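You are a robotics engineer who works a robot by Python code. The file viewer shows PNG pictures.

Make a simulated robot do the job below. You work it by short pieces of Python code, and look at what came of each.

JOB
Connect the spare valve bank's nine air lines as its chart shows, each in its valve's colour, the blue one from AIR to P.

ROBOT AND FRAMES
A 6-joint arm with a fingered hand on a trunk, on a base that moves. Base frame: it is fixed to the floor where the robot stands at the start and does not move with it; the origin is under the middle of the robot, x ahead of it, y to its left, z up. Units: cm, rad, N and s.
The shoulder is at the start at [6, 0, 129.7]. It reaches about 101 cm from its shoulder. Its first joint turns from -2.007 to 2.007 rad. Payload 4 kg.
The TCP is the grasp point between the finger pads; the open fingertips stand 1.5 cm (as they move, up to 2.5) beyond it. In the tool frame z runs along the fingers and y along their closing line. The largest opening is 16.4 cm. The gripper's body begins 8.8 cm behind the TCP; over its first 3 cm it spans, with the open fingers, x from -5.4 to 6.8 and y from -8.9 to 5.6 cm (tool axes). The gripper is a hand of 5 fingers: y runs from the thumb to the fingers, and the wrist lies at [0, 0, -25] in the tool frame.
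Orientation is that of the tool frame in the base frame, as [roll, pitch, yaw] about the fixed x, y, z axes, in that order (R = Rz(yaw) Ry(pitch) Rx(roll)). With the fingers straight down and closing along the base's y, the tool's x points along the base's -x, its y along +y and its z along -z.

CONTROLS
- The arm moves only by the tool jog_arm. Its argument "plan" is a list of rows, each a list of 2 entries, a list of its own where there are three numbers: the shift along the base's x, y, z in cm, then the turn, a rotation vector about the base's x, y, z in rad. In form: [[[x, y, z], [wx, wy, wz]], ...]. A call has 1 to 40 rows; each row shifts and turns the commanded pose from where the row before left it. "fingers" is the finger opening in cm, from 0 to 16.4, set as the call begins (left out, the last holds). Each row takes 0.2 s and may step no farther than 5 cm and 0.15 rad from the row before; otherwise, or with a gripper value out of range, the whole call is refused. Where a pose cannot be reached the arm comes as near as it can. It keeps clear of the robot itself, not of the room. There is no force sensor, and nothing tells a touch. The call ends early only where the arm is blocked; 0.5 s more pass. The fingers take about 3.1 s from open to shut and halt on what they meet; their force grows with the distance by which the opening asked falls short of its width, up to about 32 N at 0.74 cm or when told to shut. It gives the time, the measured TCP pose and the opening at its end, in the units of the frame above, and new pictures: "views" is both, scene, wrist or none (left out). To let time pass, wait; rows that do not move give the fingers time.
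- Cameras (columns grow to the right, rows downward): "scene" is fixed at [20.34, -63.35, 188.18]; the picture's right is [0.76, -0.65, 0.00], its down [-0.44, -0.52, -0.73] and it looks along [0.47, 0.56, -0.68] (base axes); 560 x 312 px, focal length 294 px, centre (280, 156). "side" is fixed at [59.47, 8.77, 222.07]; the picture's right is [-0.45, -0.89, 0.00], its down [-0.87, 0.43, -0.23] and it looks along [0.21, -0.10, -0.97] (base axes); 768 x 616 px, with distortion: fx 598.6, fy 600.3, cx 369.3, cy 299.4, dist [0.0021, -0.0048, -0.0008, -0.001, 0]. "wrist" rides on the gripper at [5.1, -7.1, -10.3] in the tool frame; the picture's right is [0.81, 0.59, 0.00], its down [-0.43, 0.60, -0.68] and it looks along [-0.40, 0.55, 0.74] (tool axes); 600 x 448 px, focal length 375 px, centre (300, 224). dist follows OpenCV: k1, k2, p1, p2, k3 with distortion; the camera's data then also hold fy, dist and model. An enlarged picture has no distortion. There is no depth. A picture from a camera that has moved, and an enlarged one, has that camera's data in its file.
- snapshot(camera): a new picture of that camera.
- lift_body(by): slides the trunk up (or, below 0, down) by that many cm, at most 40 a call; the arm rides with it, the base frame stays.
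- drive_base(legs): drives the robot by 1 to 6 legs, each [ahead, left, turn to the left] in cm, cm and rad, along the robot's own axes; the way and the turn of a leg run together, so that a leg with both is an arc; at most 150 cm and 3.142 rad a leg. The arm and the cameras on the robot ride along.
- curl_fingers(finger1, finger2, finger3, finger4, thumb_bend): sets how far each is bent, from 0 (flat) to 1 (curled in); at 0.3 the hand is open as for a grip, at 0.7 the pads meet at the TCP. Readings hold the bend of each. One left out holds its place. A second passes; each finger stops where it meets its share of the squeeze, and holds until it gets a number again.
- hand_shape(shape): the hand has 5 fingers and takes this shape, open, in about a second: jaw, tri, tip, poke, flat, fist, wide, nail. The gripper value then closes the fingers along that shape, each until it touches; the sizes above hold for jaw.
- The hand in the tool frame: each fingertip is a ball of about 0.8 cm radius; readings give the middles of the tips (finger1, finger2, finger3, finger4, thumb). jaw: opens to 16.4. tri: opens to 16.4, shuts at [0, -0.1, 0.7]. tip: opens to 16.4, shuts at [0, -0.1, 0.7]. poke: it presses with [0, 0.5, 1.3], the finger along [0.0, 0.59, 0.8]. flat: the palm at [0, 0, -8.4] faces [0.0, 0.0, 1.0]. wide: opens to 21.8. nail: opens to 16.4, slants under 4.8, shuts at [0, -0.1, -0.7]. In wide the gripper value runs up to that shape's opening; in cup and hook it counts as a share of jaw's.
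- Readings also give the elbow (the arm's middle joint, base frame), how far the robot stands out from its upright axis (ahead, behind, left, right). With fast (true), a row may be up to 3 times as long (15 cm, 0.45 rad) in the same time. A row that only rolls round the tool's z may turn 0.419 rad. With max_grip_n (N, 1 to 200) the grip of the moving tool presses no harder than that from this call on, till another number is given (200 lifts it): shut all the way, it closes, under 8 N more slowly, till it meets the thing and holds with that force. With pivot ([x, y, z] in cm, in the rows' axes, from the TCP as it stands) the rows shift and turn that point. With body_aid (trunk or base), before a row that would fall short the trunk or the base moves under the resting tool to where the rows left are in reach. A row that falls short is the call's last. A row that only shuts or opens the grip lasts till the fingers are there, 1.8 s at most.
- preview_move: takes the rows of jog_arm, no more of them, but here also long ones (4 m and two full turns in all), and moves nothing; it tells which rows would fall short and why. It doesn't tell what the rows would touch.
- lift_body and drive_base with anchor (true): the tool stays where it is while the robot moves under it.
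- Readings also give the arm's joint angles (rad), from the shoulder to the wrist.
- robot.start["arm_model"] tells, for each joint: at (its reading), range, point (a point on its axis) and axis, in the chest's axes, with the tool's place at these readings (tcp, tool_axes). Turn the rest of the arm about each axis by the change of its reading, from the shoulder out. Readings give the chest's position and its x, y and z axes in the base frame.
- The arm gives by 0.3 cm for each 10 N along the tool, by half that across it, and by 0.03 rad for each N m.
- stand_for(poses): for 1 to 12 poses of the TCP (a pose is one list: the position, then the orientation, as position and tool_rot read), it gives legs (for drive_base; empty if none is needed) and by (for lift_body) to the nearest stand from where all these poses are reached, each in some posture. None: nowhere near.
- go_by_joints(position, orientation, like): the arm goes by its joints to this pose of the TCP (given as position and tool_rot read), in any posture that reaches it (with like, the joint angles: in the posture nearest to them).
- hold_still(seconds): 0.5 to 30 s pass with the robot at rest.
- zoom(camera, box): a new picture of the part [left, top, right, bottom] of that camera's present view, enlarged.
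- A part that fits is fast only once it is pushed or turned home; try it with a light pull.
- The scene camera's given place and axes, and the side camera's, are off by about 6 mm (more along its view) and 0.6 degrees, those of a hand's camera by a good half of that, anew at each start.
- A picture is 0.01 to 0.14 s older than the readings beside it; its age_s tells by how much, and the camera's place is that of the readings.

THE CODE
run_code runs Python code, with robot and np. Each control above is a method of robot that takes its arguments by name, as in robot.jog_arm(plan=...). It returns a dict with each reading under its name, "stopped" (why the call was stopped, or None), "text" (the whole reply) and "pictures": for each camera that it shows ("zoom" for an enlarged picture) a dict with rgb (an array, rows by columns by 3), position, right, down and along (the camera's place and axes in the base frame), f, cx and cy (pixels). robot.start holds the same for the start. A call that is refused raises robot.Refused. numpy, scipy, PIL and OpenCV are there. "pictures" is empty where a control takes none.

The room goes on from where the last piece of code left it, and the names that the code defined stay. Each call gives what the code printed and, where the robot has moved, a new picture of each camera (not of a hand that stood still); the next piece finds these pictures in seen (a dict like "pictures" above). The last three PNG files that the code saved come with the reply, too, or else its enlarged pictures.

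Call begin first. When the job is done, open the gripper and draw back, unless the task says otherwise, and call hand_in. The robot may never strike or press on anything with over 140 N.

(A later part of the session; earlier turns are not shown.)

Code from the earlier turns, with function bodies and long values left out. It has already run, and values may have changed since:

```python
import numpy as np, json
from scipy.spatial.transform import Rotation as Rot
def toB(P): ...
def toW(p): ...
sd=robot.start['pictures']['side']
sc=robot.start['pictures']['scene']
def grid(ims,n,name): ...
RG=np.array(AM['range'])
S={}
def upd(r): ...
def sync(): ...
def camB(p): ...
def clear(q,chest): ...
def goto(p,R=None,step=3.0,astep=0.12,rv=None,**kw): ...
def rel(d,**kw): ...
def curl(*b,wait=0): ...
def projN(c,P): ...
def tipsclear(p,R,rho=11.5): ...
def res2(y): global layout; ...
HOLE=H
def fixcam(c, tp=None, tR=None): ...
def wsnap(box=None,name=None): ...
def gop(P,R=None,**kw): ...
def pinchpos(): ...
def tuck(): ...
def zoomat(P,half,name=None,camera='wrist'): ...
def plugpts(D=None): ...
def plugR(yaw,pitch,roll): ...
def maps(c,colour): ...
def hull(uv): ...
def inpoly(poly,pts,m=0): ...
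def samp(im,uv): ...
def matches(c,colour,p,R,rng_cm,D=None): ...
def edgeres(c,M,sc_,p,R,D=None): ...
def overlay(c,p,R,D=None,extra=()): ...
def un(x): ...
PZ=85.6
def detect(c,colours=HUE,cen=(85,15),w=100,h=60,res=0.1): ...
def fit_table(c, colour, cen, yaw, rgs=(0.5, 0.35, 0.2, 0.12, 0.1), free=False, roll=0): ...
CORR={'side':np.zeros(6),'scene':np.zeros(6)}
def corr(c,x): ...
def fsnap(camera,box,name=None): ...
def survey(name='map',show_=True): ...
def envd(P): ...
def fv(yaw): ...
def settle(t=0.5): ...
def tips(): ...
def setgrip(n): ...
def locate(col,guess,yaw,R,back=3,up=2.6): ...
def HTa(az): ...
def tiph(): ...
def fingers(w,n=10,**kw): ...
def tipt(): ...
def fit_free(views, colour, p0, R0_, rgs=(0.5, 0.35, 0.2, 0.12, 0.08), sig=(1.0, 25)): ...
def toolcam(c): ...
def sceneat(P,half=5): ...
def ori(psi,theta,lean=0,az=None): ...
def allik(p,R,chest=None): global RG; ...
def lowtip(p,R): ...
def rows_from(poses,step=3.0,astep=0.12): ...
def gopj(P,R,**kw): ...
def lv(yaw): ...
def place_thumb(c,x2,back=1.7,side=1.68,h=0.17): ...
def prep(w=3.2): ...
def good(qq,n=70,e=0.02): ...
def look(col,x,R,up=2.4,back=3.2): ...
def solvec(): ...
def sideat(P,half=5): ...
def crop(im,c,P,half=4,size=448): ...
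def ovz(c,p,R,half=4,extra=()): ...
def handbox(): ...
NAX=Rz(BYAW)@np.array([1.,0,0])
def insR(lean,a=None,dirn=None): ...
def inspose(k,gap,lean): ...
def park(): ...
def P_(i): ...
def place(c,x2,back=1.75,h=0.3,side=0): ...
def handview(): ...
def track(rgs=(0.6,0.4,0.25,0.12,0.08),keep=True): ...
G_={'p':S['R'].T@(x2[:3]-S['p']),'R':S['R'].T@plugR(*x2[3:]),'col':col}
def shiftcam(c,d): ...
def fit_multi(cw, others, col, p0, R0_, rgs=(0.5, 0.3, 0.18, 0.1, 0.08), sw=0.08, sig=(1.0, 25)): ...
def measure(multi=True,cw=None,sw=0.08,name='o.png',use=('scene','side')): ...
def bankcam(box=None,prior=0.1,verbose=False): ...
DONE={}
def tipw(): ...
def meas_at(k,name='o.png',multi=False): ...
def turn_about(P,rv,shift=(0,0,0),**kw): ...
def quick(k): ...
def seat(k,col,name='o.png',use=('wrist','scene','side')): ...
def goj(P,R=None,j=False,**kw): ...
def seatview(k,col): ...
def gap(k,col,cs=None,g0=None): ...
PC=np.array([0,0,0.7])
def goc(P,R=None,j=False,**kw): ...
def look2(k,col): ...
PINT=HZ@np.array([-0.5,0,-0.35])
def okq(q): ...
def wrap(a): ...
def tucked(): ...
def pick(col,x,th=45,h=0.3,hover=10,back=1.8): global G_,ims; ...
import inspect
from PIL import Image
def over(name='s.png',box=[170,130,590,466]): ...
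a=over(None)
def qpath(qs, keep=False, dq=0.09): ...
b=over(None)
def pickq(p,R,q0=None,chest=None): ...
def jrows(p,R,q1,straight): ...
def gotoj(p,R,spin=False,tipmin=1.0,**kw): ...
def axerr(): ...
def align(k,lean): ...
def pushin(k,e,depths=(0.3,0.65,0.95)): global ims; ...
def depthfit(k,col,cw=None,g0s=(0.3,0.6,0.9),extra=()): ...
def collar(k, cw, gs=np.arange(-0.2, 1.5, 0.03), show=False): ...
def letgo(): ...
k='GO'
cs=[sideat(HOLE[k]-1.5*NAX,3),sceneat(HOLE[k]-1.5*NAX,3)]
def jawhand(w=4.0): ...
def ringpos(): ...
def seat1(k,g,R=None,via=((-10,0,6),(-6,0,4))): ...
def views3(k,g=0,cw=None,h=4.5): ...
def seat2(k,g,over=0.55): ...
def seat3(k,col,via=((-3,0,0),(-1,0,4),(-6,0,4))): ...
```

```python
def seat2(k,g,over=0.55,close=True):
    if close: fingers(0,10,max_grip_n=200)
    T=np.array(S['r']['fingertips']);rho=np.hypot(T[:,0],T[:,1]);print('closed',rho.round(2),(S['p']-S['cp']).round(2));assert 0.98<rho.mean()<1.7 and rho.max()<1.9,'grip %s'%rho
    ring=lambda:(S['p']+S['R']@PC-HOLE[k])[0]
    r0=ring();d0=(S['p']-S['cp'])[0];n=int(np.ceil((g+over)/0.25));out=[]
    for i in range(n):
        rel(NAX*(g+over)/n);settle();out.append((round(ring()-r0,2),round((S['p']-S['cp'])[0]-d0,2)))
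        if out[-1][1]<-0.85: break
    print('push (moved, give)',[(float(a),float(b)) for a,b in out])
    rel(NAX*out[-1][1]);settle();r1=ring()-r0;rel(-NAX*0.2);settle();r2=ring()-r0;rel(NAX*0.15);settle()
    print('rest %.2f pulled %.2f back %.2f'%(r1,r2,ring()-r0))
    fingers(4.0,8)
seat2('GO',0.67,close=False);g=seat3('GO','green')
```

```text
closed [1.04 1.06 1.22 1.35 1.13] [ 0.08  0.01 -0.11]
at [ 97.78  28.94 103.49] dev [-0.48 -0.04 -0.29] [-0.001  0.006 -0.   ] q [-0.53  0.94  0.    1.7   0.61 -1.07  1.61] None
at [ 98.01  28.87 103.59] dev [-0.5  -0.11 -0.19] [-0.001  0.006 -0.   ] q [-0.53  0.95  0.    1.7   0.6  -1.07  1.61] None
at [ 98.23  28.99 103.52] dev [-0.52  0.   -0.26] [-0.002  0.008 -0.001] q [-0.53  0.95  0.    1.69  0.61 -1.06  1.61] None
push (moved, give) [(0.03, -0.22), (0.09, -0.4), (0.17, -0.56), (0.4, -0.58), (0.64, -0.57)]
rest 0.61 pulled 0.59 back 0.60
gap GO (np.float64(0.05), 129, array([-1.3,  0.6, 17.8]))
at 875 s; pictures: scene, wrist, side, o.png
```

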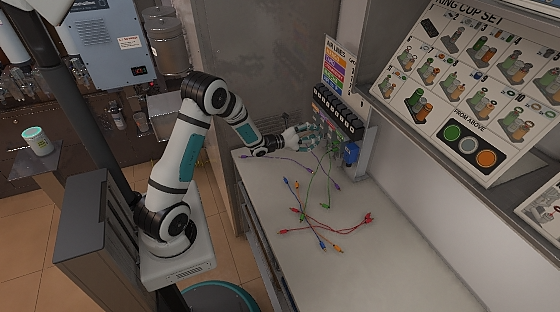

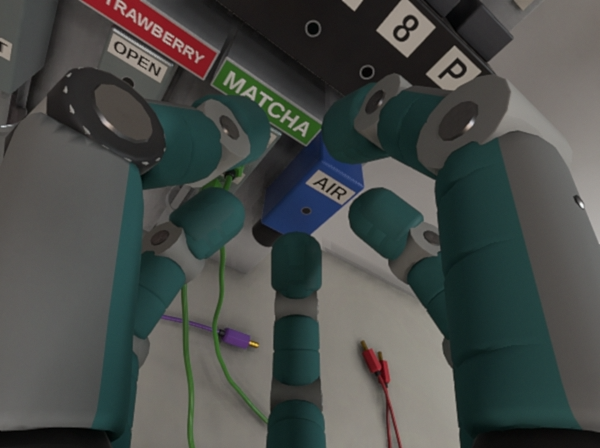

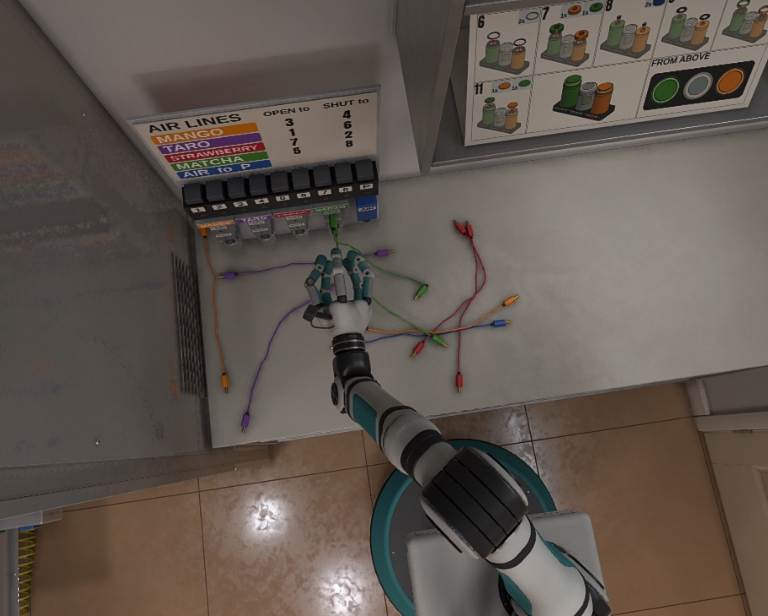

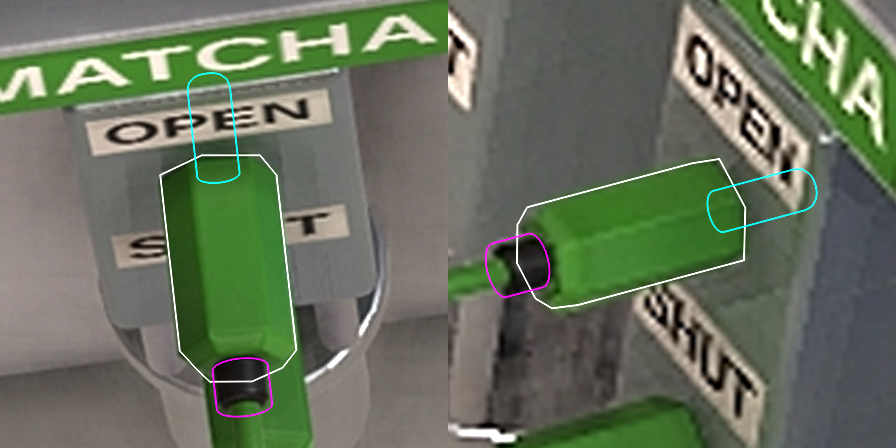

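```python
def seat2(k,g,close=True,lim=0.85):
    if close: fingers(0,10,max_grip_n=200)
    T=np.array(S['r']['fingertips']);rho=np.hypot(T[:,0],T[:,1]);print('closed',rho.round(2),(S['p']-S['cp']).round(2));assert 0.98<rho.mean()<1.7 and rho.max()<1.9,'grip %s'%rho
    ring=lambda:(S['p']+S['R']@PC-HOLE[k])[0]
    r0=ring();d0=(S['p']-S['cp'])[0];out=[]
    import io,contextlib
    with contextlib.redirect_stdout(io.StringIO()):
        for i in range(12):
            rel(NAX*0.2);settle();out.append((round(ring()-r0,2),round((S['p']-S['cp'])[0]-d0,2)))
            if out[-1][1]<-lim or out[-1][0]>g+0.45: break
    print('push (moved, give)',[(float(a),float(b)) for a,b in out])
    rel(NAX*out[-1][1]);settle();r1=ring()-r0;rel(-NAX*0.2);settle();r2=ring()-r0;rel(NAX*0.15);settle()
    print('rest %.2f pulled %.2f back %.2f'%(r1,r2,ring()-r0))
    fingers(4.0,8)
e,cw=seat1('GO',0.05);seat2('GO',0.05);g=seat3('GO','green')
print(gap('GS','green',[sceneat(HOLE['GS']-1.5*NAX,3)]))
```

```text
no holes
ring [-4.81 -0.09 -0.12] [-0.553  0.911  0.     1.785  0.616 -1.122  1.635]
holes ['SO'] [-0.02 -0.02 -0.04] 0.1
ring [-2.01 -0.03 -0.07] [-0.02 -0.1  -0.21] f1[2.65, -0.87, 0.72] f2[1.61, 2.18, 0.6] f3[-1.69, 2.3, 0.75] f4[-2.8, -0.92, 0.6] th[0.0, -2.85, 0.64]
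closed [1.05 1.11 1.22 1.34 1.23] [ 0.03 -0.1  -0.18]
push (moved, give) [(0.02, -0.18), (0.03, -0.37), (0.08, -0.52), (0.09, -0.71), (0.11, -0.89)]
rest 0.07 pulled 0.05 back 0.05
gap GO (np.float64(-0.0), 120, array([-1.2,  1.1, 18. ]))
(np.float64(0.19), 63, array([10.5, -8.3, 20.4]))
at 897 s; pictures: scene, wrist, side, o.png
```

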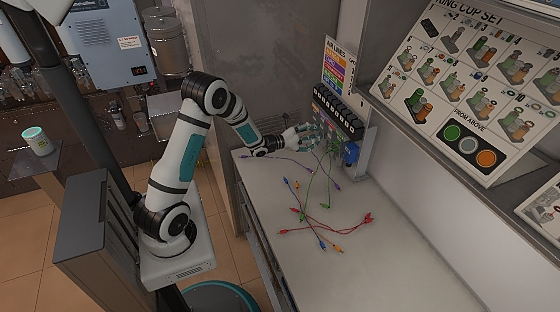

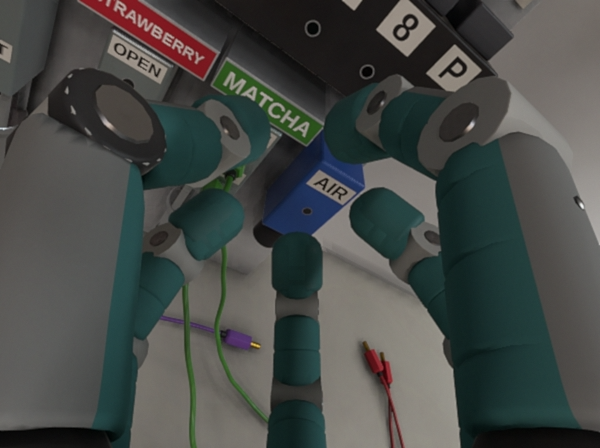

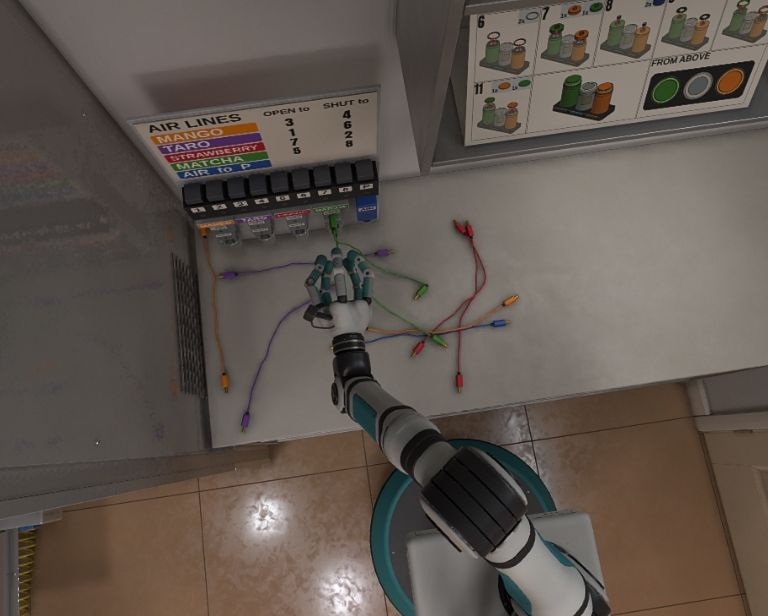

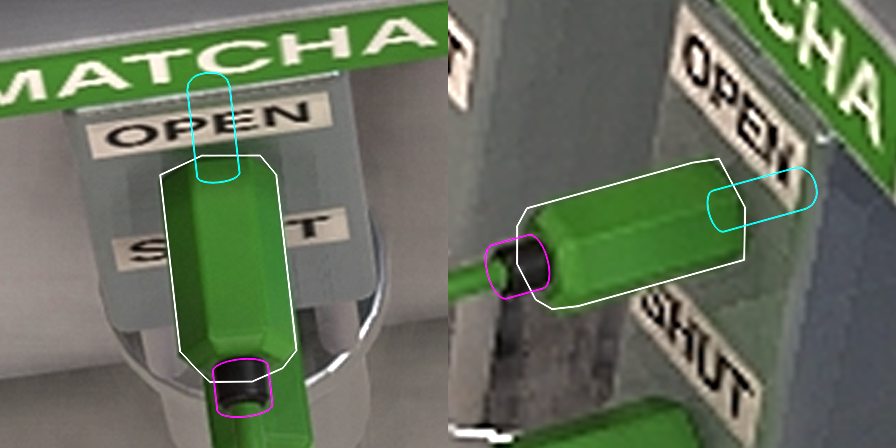

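```python
DONE['GO']='green'
c=sceneat(HOLE['GS']-1.5*NAX+[0,0,2],4.5)
im1=np.clip(ovz(c,HOLE['GS'],plugR(0,0,30),3)*1.6,0,255).astype('u1');im2=np.clip(c['rgb']*1.6,0,255).astype('u1')
grid([im1,im2],2,'o.png')
rel([-6,-4,3]);gopj([72,-10,112],ori(-30,50));park();out=survey()
```

```text
0 blue [76.25 32.41] 90.0 (160, 0.012)
1 blue [76.23 -6.84] -90.0 (153, 0.01)
2 green [85.6  11.86] 128.6 (150, 0.017)
3 green [73.57  8.21] -131.7 (159, 0.016)
4 orange [70.68 58.26] -177.6 (162, 0.015)
5 orange [80.39 27.69] 70.4 (161, 0.027)
6 orange [ 81.57 -10.03] -66.1 (152, 0.011)
7 purple [96.64 56.56] 90.1 (156, 0.01)
8 purple [61.4  54.96] 160.6 (164, 0.01)
9 purple [90.34 31.55] -64.0 (157, 0.013)
10 purple [96.93 17.26] -88.9 (157, 0.014)
11 red [72.35 14.73] 132.9 (158, 0.011)
12 red [63.26  6.11] 171.8 (164, 0.013)
at 907 s; pictures: scene, wrist, side, o.png, map.png
```

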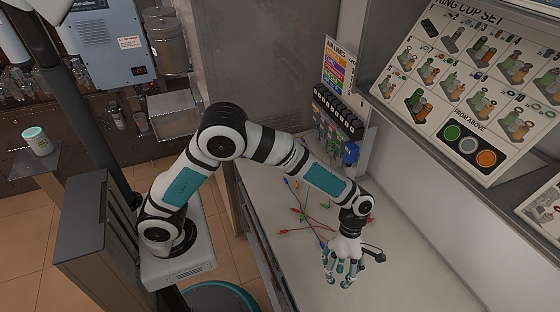

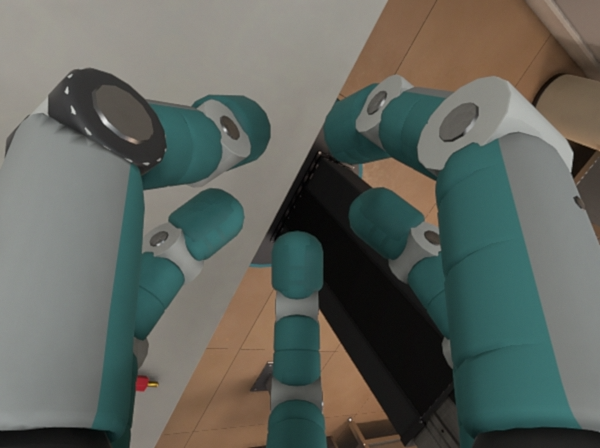

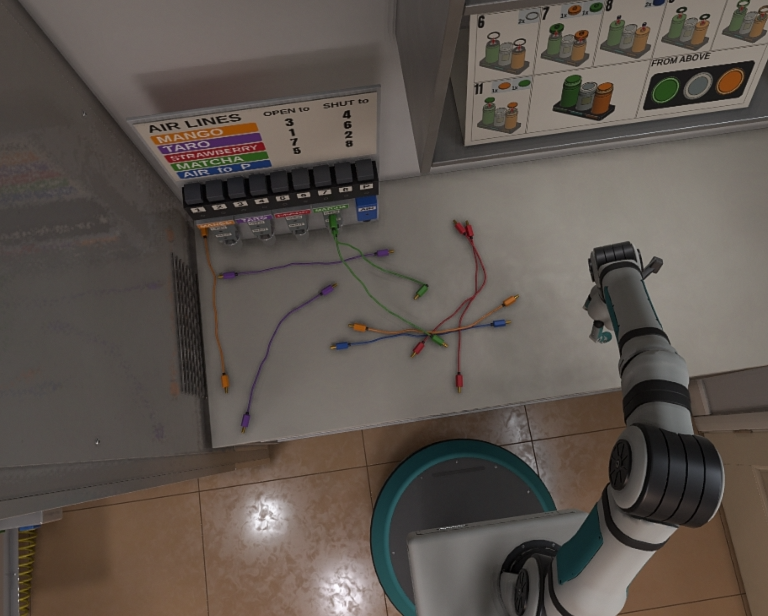

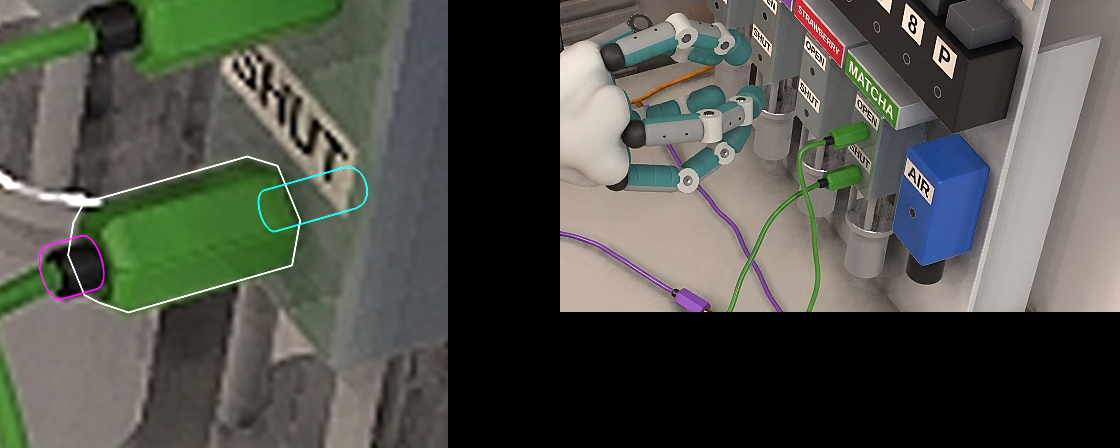

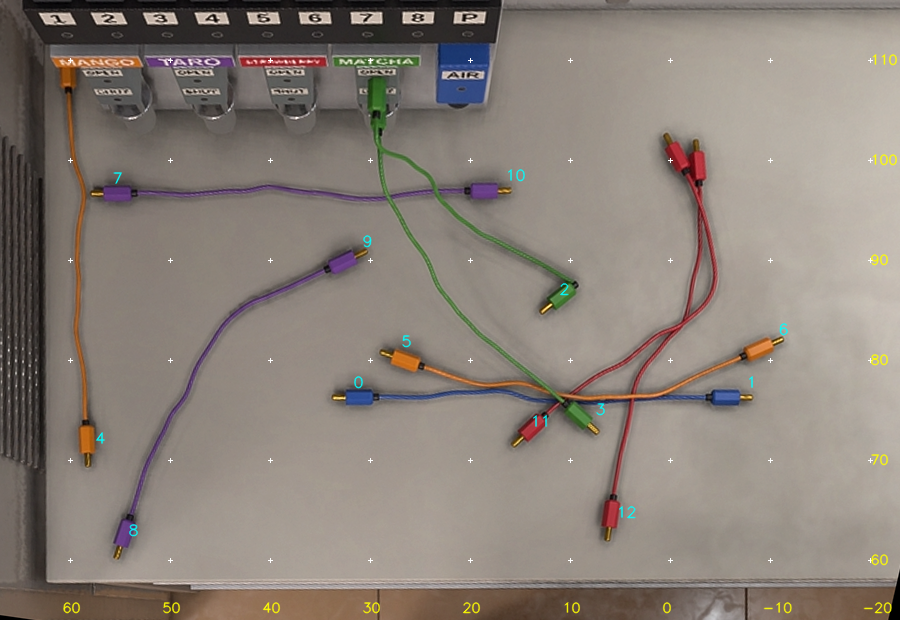

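```python
print(S['chest'][0].round(2),S['chest'][1].round(3))
def chest_at(l=None,z=None,n=None):
    p,R=S['chest'];p=p.copy()
    if l is not None: p[1]=l
    if z is not None: p[2]=z
    if n is not None: p[0]=n
    return (p,R)
def pickposes(x,th=45,hover=10):
    R=ori(x[3]+4,th,5);return [(x[:3]-1.8*fv(x[3])+[0,0,0.3]-R@PINT,R),(x[:3]-3.8*fv(x[3])+[0,0,hover]-R@PINT,R)]
def margin(poses,ch):
    m=9;cl=(99,)
    for p,R in poses:
        q1,q2,e=allik(p,R,ch)
        if e>1e-3: return -9,None,None
        q=min((q1,q2),key=lambda q:abs(q[6])+abs(q[4])*0.3)
        mm=min(np.min((q-RG[:,0])[[0,1,3,4,5,6]]),np.min((RG[:,1]-q)[[0,1,3,4,5,6]]),q[3]-0.45)
        if mm<m: m=mm;qq=q
        cl=min(cl,clear(q,ch))
    return m,qq,cl
def table(poses,ls=(-12,2,14,26),zs=(110,121.7,133,145)):
    for z in zs:
        row=[]
        for l in ls:
            m,q,cl=margin(poses,chest_at(l,z));row.append('   --     ' if q is None else '%5.2f/%4.1f'%(m,cl[0]))
        print('z',z,' '.join(row))
table(pickposes(P_(9)));print()
def rakepose(P,dirn,fing=3,tilt=0,tipv=None):
    az=np.radians([-18,54,126,198,270][fing]);t=np.array([9*np.cos(az),9*np.sin(az),0.7]) if tipv is None else tipv
    u=np.array([np.cos(az),np.sin(az),0]);z=np.array([0,0,1.]);d=np.radians(dirn);U=np.array([np.cos(d),np.sin(d),0]);Zw=np.array([0,0,-1.])
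    R=np.c_[U,np.cross(Zw,U),Zw]@np.c_[u,np.cross(z,u),z].T
    R=Rot.from_rotvec(np.cross([0,0,1.],U)*np.radians(tilt)).as_matrix()@R
    return np.array(P,float)-R@t,R
for f in (1,2,3):
    print('rake purple',f);table([rakepose([99,42,86.1],0,f),rakepose([72,42,86.1],0,f)],zs=(121.7,133));print(margin([rakepose([99,42,86.1],0,f)],chest_at(22,133))[1:])
    print('rake orange',f);table([rakepose([80,60.6,86.1],80,f)],zs=(121.7,133));print(margin([rakepose([80,60.6,86.1],80,f)],chest_at(22,133))[1:])
Image.fromarray(a[:10,:10]).save('s.png')
```

```text
[ 20.7    1.98 121.77] [[ 1.     0.005  0.001]
 [-0.005  1.     0.   ]
 [-0.001 -0.     1.   ]]
z 110    --       0.05/ 3.1  0.26/ 3.1  0.44/ 3.1
z 121.7    --       0.15/ 3.1  0.37/ 3.1  0.53/ 3.1
z 133    --      -0.02/ 3.1  0.43/ 3.1  0.59/ 3.1
z 145    --         --       0.10/ 3.1  0.53/ 3.1

rake purple 1
z 121.7    --      -0.01/ 3.3  0.46/ 3.2  0.35/ 3.3
z 133    --         --       0.38/ 3.2  0.48/ 3.2
(array([-0.311,  1.327,  0.   ,  1.031, -0.   ,  0.782,  0.934]), (np.float64(3.2497147348382214), 'wrist', 'bank'))
rake orange 1
z 121.7    --       0.37/ 2.8  0.60/ 2.8  0.75/ 2.8
z 133    --       0.12/ 2.8  0.70/ 2.8  0.87/ 2.8
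(array([-0.526,  1.168,  0.   ,  1.382, -0.001,  0.59 , -0.246]), (np.float64(2.7625922860172025), 'wrist', 'wall'))
rake purple 2
z 121.7    --      -0.01/ 3.2  0.46/ 3.2  0.35/ 3.3
z 133    --         --       0.38/ 3.2  0.48/ 3.2
(array([-0.31 ,  1.327,  0.   ,  1.031, -0.   ,  0.782, -0.322]), (np.float64(3.2514924543442447), 'wrist', 'bank'))
rake orange 2
z 121.7    --       0.36/ 2.8  0.60/ 2.8  0.75/ 2.8
z 133    --       0.11/ 2.8  0.70/ 2.8  0.87/ 2.8
(array([-0.526,  1.169,  0.   ,  1.382, -0.001,  0.59 , -1.503]), (np.float64(2.7625415049164133), 'wrist', 'wall'))
rake purple 3
z 121.7    --      -0.01/ 3.3  0.46/ 3.2  0.35/ 3.2
z 133    --         --       0.38/ 3.3  0.48/ 3.2
(array([-0.311,  1.327,  0.   ,  1.031, -0.   ,  0.782, -1.579]), (np.float64(3.249718083357365), 'wrist', 'bank'))
rake orange 3
z 121.7    --      -0.28/ 2.8 -0.28/ 2.8 -0.28/ 2.8
z 133    --      -0.28/ 2.8 -0.28/ 2.8 -0.28/ 2.8
(array([-0.526,  1.169,  0.   ,  1.382,  3.141, -0.59 ,  0.382]), (np.float64(2.7630551454351178), 'wrist', 'wall'))
at 907 s; pictures: s.png
```

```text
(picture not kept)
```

```python
def approach(x,th=45,z=113,nmax=82):
    x=x.copy();x[3]=wrap(x[3]);R=ori(x[3]+4,th,5);P=x[:3]-3.8*fv(x[3]);P[0]=min(P[0],nmax);P[2]=z
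    if (S['cp']+S['cR']@PINT)[2]<z-4: rel([0,0,z-4-(S['cp']+S['cR']@PINT)[2]])
    gopj(P,R,spin=True)
x=P_(9);prep(3.0);approach(x);pick('purple',x)
```

```text
f1[-1.29, 0.95, -2.54] f2[1.86, 1.42, -0.71] f3[-0.68, 2.15, -0.84] f4[2.14, 0.05, -5.08] th[-0.75, -2.15, -0.72] [0.89, 0.68, 0.69, 1.0, 0.59]
look [ 90.24  31.34  85.59 -63.76   2.31  -4.4 ] (119, 0.006)
down [-0.1   0.03 -0.1 ] f1[-1.1, 0.97, -2.87] f2[1.86, 1.42, -0.71] f3[-0.44, 2.19, -0.73] f4[2.28, -0.03, -5.21] th[-0.75, -2.15, -0.72]
closed f1[-1.23, 0.95, -2.8] f2[1.01, 0.72, -0.31] f3[-0.32, 1.5, -0.08] f4[2.28, -0.03, -5.21] th[-0.23, -0.71, 0.05]
lifted f1[-1.23, 0.95, -2.8] f2[0.81, 0.63, -0.37] f3[-0.31, 1.75, 0.15] f4[2.28, -0.03, -5.21] th[-0.22, -0.77, 0.05]
measure: face [90.27 30.85 89.63] axis [ 0.609 -0.788 -0.089] | hand [0.48 0.43 1.93] [ 0.63 -0.13  0.77] alpha 40 [60, 79, 62] [ 0.02  0.   -0.09]
at 946 s; pictures: scene, wrist, side, look.png, o.png
```

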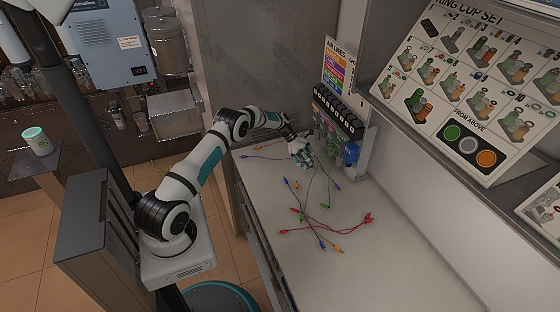

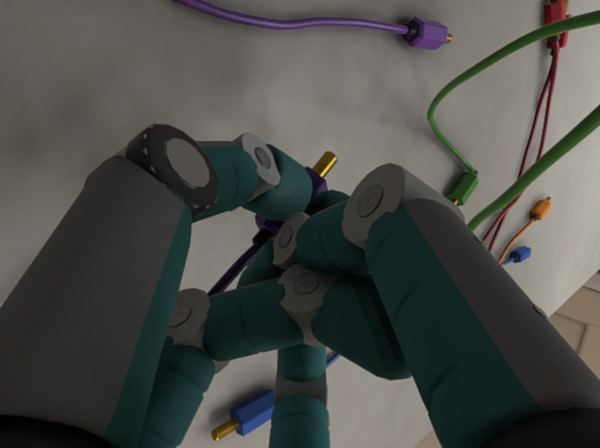

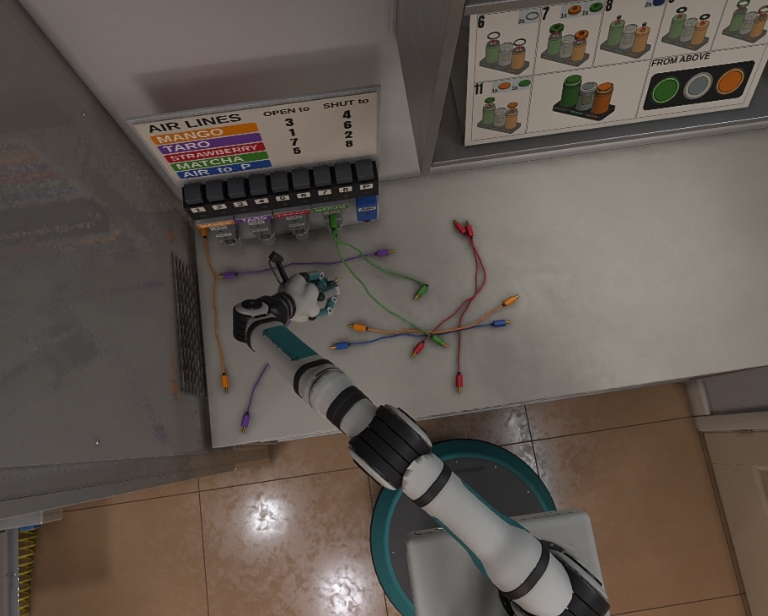

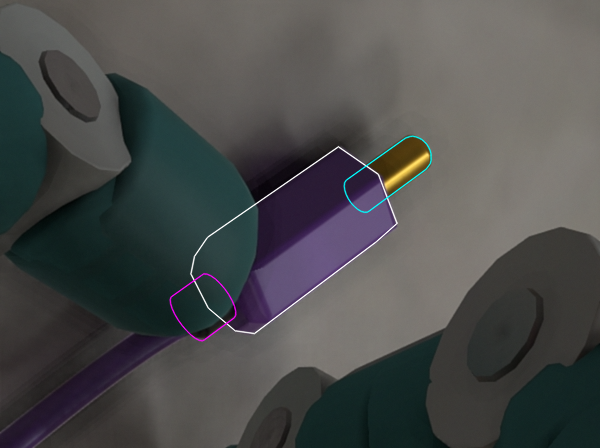

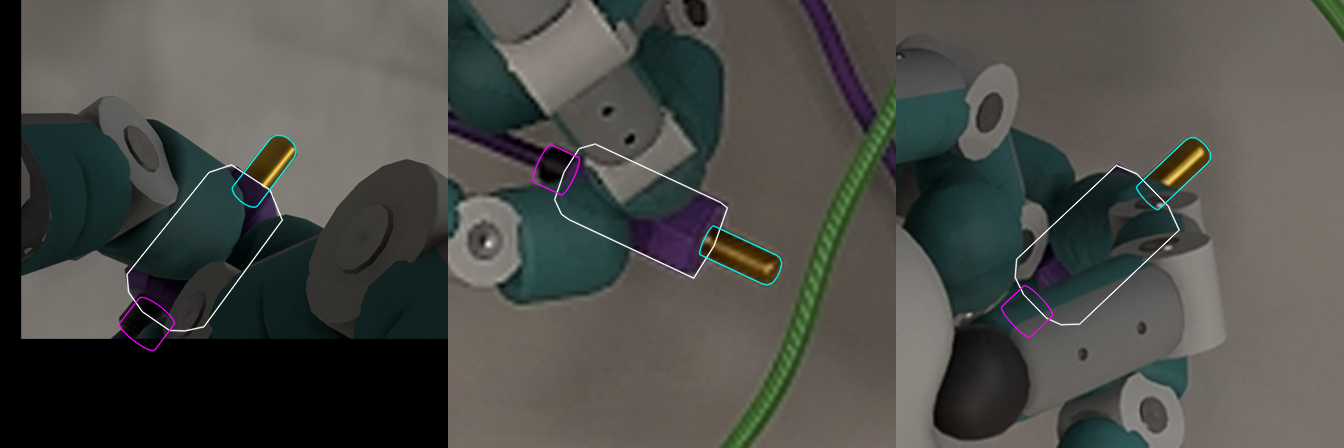

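```python
def pin(): return S['cp']+S['cR']@PINT
gopj([88,34,100],ori(-45,45,5));gopj([84,37,114],ori(-25,45,5));gopj([80,38,128],ori(-10,45,5));settle(1)
a=sceneat(np.array([76,40,98.]),18)['rgb']
gopj([78,0,129],ori(-15,45,5));gopj([74,-40,128],ori(-15,45,5));settle(1.5)
b=sceneat(np.array([72,-40,98.]),22)['rgb'];print(S['q'],tiph())
x=np.array([102,-44,PZ,-15,0,0]);table(pickposes(x),ls=(-12,2),zs=(121.7,))
grid([a,b],2,'s.png')
```

```text
joint path, off the line by 15.6
Traceback (most recent call last):
  File "code101", line 5, in <module>
    b=sceneat(np.array([72,-40,98.]),22)['rgb'];print(S['q'],tiph())
      ~~~~~~~^^^^^^^^^^^^^^^^^^^^^^^^^^^
  File "code39", line 19, in sceneat
    return fsnap('scene',[uv[0]-w,uv[1]-h,uv[0]+w,uv[1]+h])
  File "code23", line 12, in fsnap
    c=corr(snap(camera,box),CORR[camera])
           ~~~~^^^^^^^^^^^^
  File "code11", line 63, in snap
    r=robot.snapshot(camera=camera) if box is None else robot.zoom(camera=camera,box=[int(round(b)) for b in box])
                                                        ~~~~~~~~~~^^^^^^^^^^^^^^^^^^^^^^^^^^^^^^^^^^^^^^^^^^^^^^^^
Refused: 410 is not a number from 0 to 312
at 965 s; pictures: scene, wrist, side, 1198_zoom.png
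```

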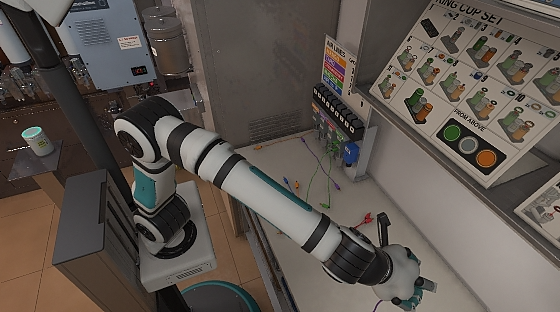

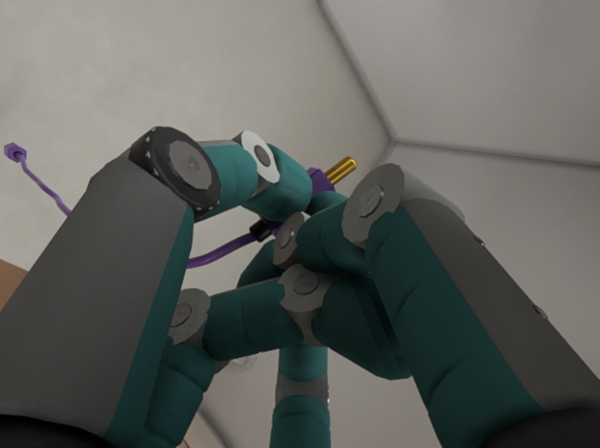

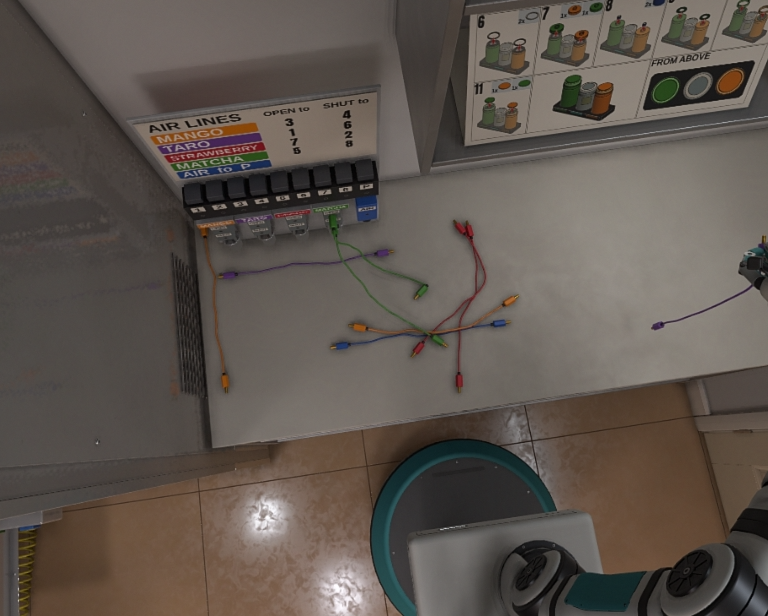

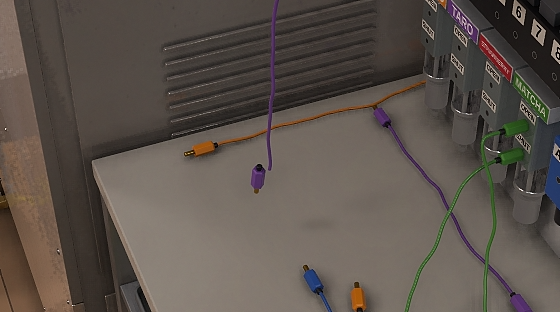

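```python
def clampbox(uv,w,h,W,H):
    w=min(w,W/2);h=min(h,H/2);u=np.clip(uv[0],w,W-w);v=np.clip(uv[1],h,H-h);return [u-w,v-h,u+w,v+h]
def sideat(P,half=5):
    c0=corr(camB(sd),CORR['side']);uv,z=projN(c0,P);h=max(half*c0['f']/z,51.4);w=h*768/616
    return fsnap('side',clampbox(uv,w,h,768,616))
def sceneat(P,half=5):
    c0=corr(camB(sc),CORR['scene']);uv,z=projN(c0,P);h=max(half*c0['f']/z,26);w=h*560/312
    return fsnap('scene',clampbox(uv,w,h,560,312))
print(S['q'],tiph())
x=np.array([102,-44,PZ,-15,0,0]);table(pickposes(x),ls=(-12,2),zs=(121.7,))
R=ori(-12,45,5)
for P in ([74,-38,123.5],[78,-38.5,122.5],[85,-40,117],[92,-41.5,109],[97,-42.5,100],[100,-43,91]): gop(P,R,step=2.0)
settle();measure(use=('side',));b=over(None,[380,100,768,411]);grid(G_['ims']+[b],3,'o.png')
```

```text
[0.899 0.182 0.    1.737 0.77  0.74  0.202] f1[-1.23, 0.95, -2.8] f2[0.76, 0.59, -0.21] f3[-0.3, 1.87, 0.18] f4[2.28, -0.03, -5.21] th[-0.27, -0.67, -0.06]
z 121.7  0.77/ 3.1  0.24/ 3.1
measure: face [102.1  -44.08  90.36] axis [ 0.968 -0.145  0.203] | hand [0.89 0.52 1.74] [ 0.83 -0.08  0.55] alpha 57 [73, 31] [-0.13 -0.    0.  ]
at 977 s; pictures: scene, wrist, side
```

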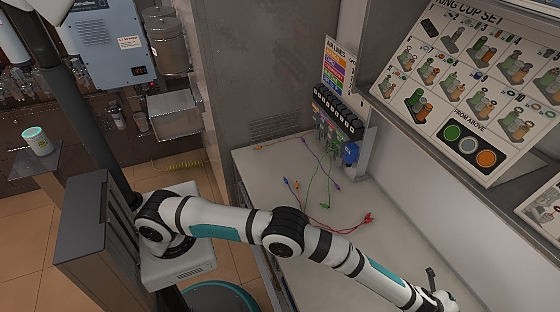

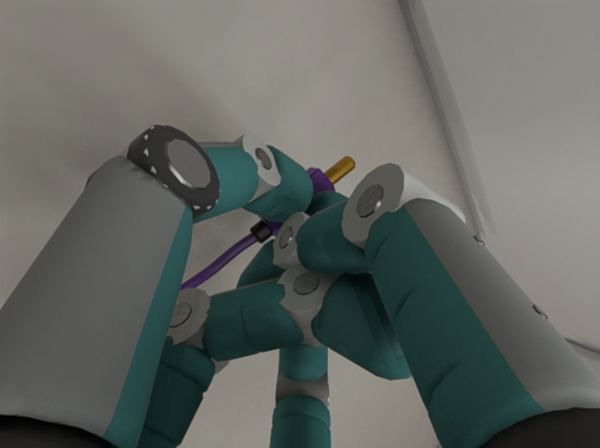

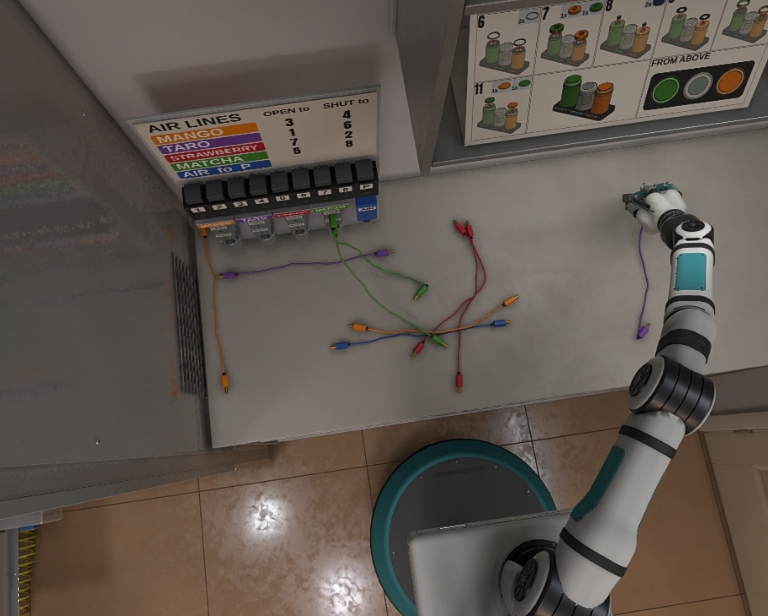

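```python
def putdown(z=87.1):
    P=pin();gop([P[0],P[1],z],step=0.8);setgrip(8);curl(None,.62,.62,None,.62,wait=1.0);print('open',tiph(),(S['p']-S['cp']).round(2),round(lowtip(S['p'],S['R']),2))
    rel([0,0,2],step=1.0);rel([-4,0,10])
putdown()
gopj([78,-25,112],ori(-20,35,0))
b=over('s.png',[380,100,768,411])
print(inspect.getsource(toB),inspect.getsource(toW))
```

```text
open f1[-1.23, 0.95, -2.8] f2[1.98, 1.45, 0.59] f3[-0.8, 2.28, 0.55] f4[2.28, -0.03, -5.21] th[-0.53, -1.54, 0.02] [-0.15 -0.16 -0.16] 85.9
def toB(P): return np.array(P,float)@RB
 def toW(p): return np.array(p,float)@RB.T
at 987 s; pictures: scene, wrist, side, s.png
```

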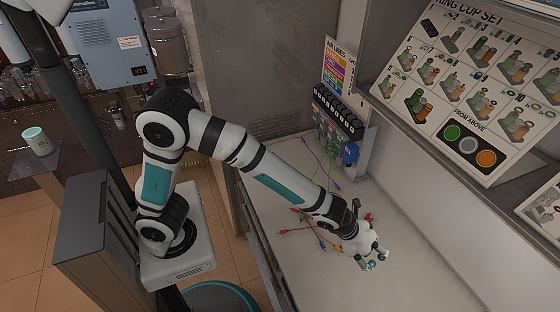

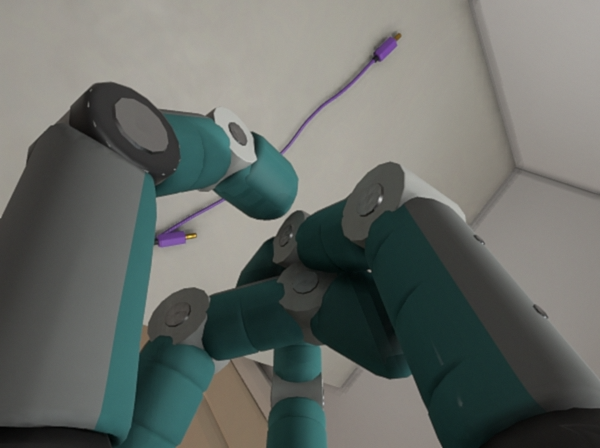

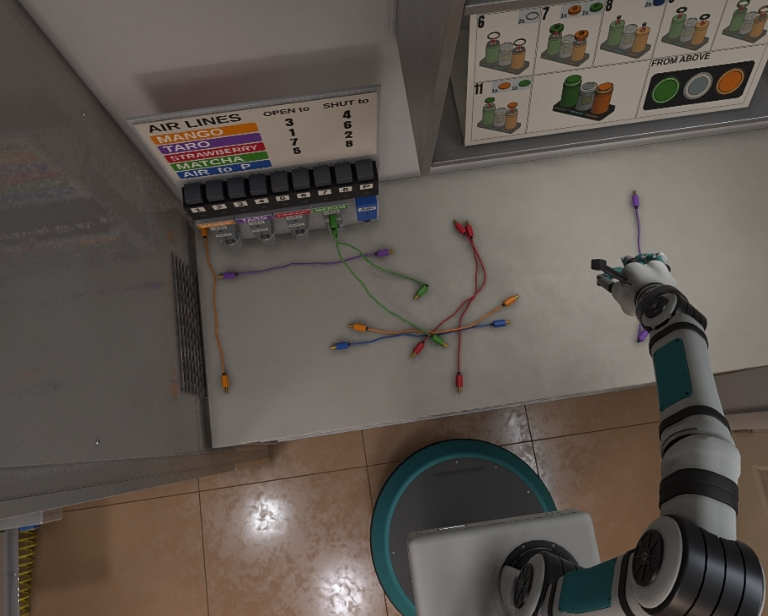

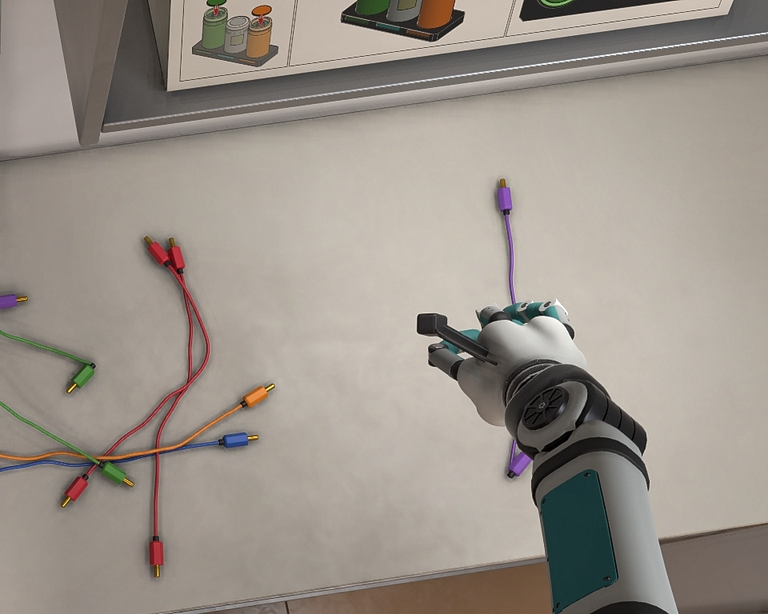

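```python
gopj([74,10,114],ori(-10,30,0))
a=sideat(np.array([68,-40,PZ]),4)['rgb'];
gopj([72,-18,114],ori(-20,30,0))
b=sideat(np.array([87,10,PZ]),4)['rgb'];c=sceneat(np.array([87,10,PZ]),4)['rgb']
grid([a[100:500,150:620],b[100:500,150:620],c],3,'s.png')
setgrip(200);curl(.45,.45,.45,.45,.45,wait=1.5);upd(robot.hand_shape(shape='nail'));fingers(1.0,16);print(tipt(),S['r']['bend'])
curl(.62,None,None,.62,None,wait=1.5);print(tipt(),S['r']['bend'])
curl(None,0.3,None,None,None,wait=1.5);print(tipt(),S['r']['bend'])
```

```text
f1[11.17, -3.59, -1.12] f2[0.86, 1.02, -0.84] f3[-0.82, 1.0, -0.76] f4[-11.15, -3.71, -0.92] th[0.03, -1.31, -0.76] [0.0, 0.73, 0.73, 0.0, 0.62]
f1[2.34, -0.74, 0.73] f2[0.86, 1.02, -0.84] f3[-0.82, 1.0, -0.76] f4[-2.83, -0.92, 1.0] th[-0.04, -1.27, -0.8] [0.62, 0.73, 0.73, 0.58, 0.6]
f1[2.34, -0.74, 0.73] f2[5.29, 7.32, 0.52] f3[-0.75, 1.17, -0.81] f4[-2.41, -0.72, 0.67] th[-0.04, -1.27, -0.8] [0.62, 0.3, 0.73, 0.62, 0.6]
at 1009 s; pictures: scene, wrist, side, s.png
```

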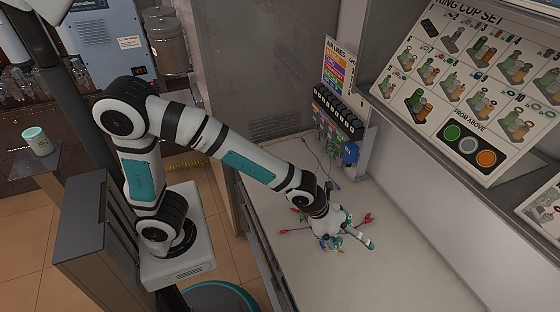

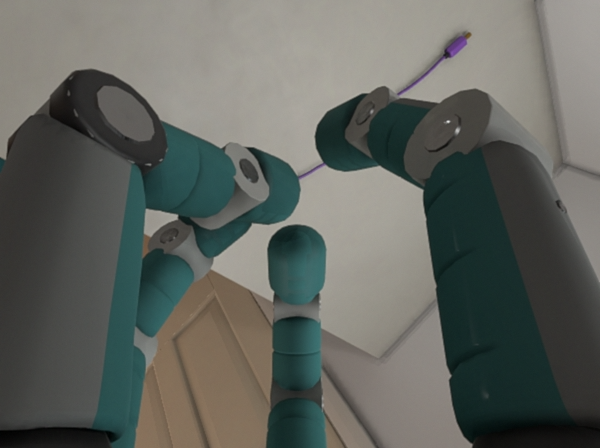

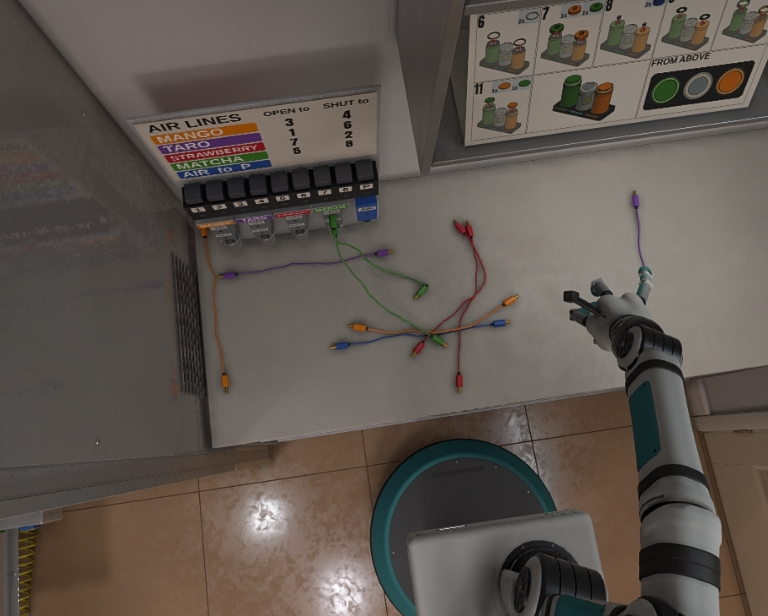

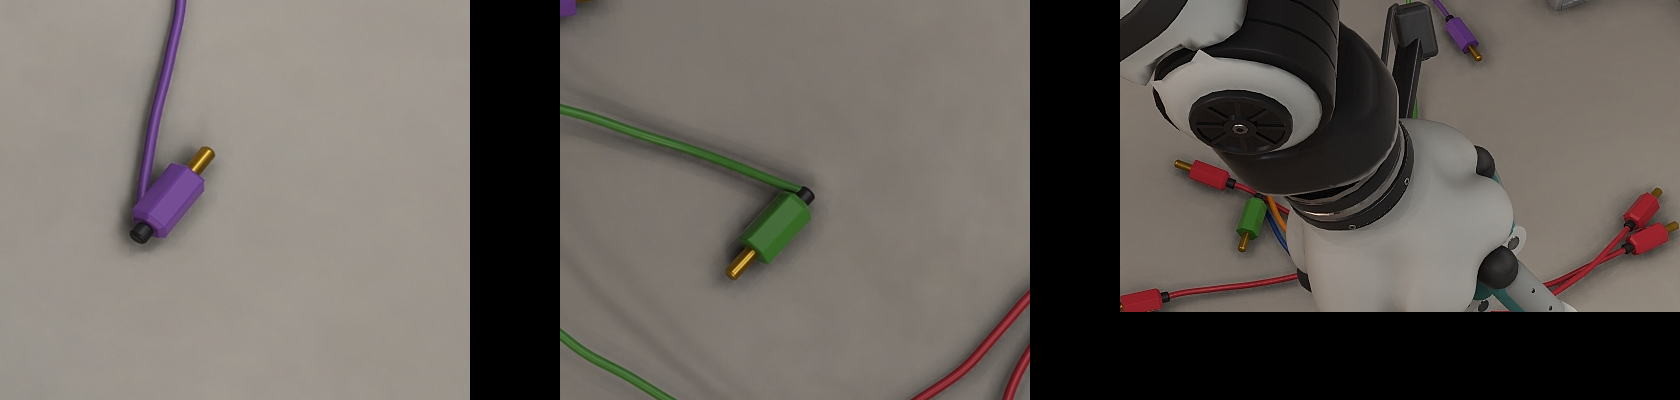

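```python
def drive(l=None,n=None):
    c,R=S['chest'];d=np.array([0 if n is None else n-c[0],0 if l is None else l-c[1],0]);d=R.T@d
    r=upd(robot.drive_base(legs=[[float(d[0]),float(d[1]),0.0]]));settle(0.7);sync();print('chest',S['chest'][0].round(2),np.degrees(np.arctan2(S['chest'][1][1,0],S['chest'][1][0,0])).round(1),r['stopped'])
def lift(z):
    r=upd(robot.lift_body(by=float(z-S['chest'][0][2])));settle(0.7);sync();print('chest',S['chest'][0].round(2),r['stopped'])
prep(2.0);curl(None,0.3,None,None,None,wait=1.5);print(tipt())
drive(22,20.5)
TV=np.array(S['r']['fingertips'][1])
def rake_to(P,dirn,j=False,**kw):
    p,R=rakepose(P,dirn,1,0,np.array(S['r']['fingertips'][1]) if j else TV)
    return (gotoj if j else goto)(p,R,**kw)
rake_to([84,42,100],0,j=True,spin=True);rake_to([98.7,43,89],0);settle()
print(S['q'],(S['p']-S['cp']).round(2),tips().round(2))
a=sceneat(np.array([95,42,90.]),9)['rgb'];Image.fromarray(a).save('s.png')
```

```text
f1[-1.4, 0.91, -1.62] f2[1.55, 0.95, -0.78] f3[-0.68, 1.76, -0.69] f4[2.24, 0.04, -4.88] th[-0.57, -1.78, -0.71] [0.85, 0.71, 0.71, 1.0, 0.6]
Traceback (most recent call last):
  File "code105", line 6, in <module>
    prep(2.0);curl(None,0.3,None,None,None,wait=1.5);print(tipt())
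    ~~~~^^^^^
  File "code50", line 7, in prep
    b=S['r']['bend'];assert b[3]>0.97 and b[0]>0.86, 'tuck failed'
                            ^^^^^^^^^^^^^^^^^^^^^^^
AssertionError: tuck failed
at 1026 s; pictures: scene, wrist, side
```

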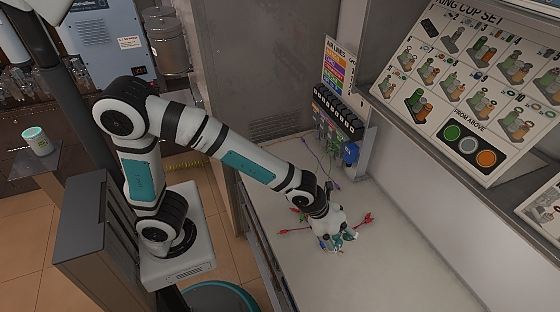

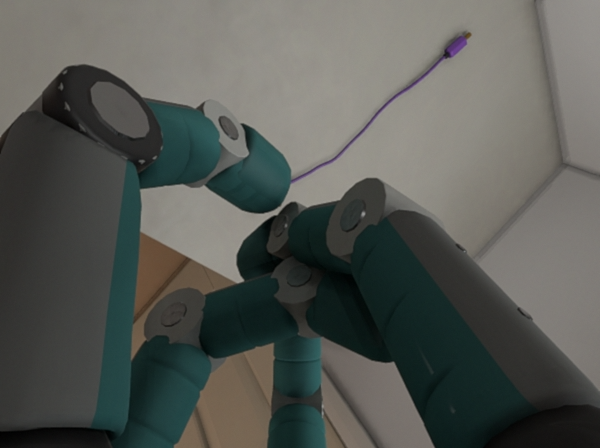

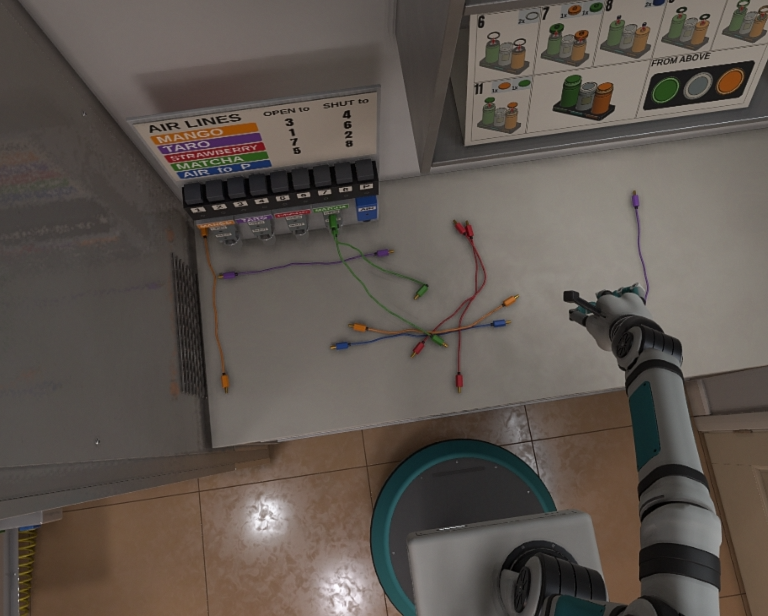

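```python
prep(3.0);curl(None,0.3,None,None,None,wait=1.5);print(tipt())
drive(22,20.5)
TV=np.array(S['r']['fingertips'][1])
def rake_to(P,dirn,j=False,**kw):
    p,R=rakepose(P,dirn,1,0,TV)
    return (gotoj if j else goto)(p,R,**kw)
rake_to([84,25,110],0,j=True,spin=True);rake_to([86,42,100],0);rake_to([98.6,43,89],0);settle()
print(S['q'],(S['p']-S['cp']).round(2),tips().round(2))
a=sceneat(np.array([95,42,90.]),9)['rgb'];Image.fromarray(a).save('s.png')
```

```text
f1[-1.26, 0.95, -2.63] f2[1.73, 1.26, -0.7] f3[-0.85, 2.25, -0.72] f4[2.13, 0.16, -5.11] th[-0.75, -2.18, -0.63] [0.89, 0.69, 0.68, 1.0, 0.59]
f1[-1.48, 0.49, -2.9] f2[5.29, 7.17, 0.66] f3[-1.5, 1.88, -0.72] f4[2.11, 0.69, -5.17] th[-0.04, -2.3, -0.63]
chest [ 20.6   22.04 121.72] -0.3 None
[-0.328  1.03   0.     1.201  0.     0.913  0.949] [0.1  0.1  0.01] [[89.32 41.56 92.58]
 [98.69 43.09 88.97]
 [90.43 40.72 90.4 ]
 [91.61 44.35 94.83]
 [87.91 44.35 90.3 ]]
at 1057 s; pictures: scene, wrist, side, s.png
```

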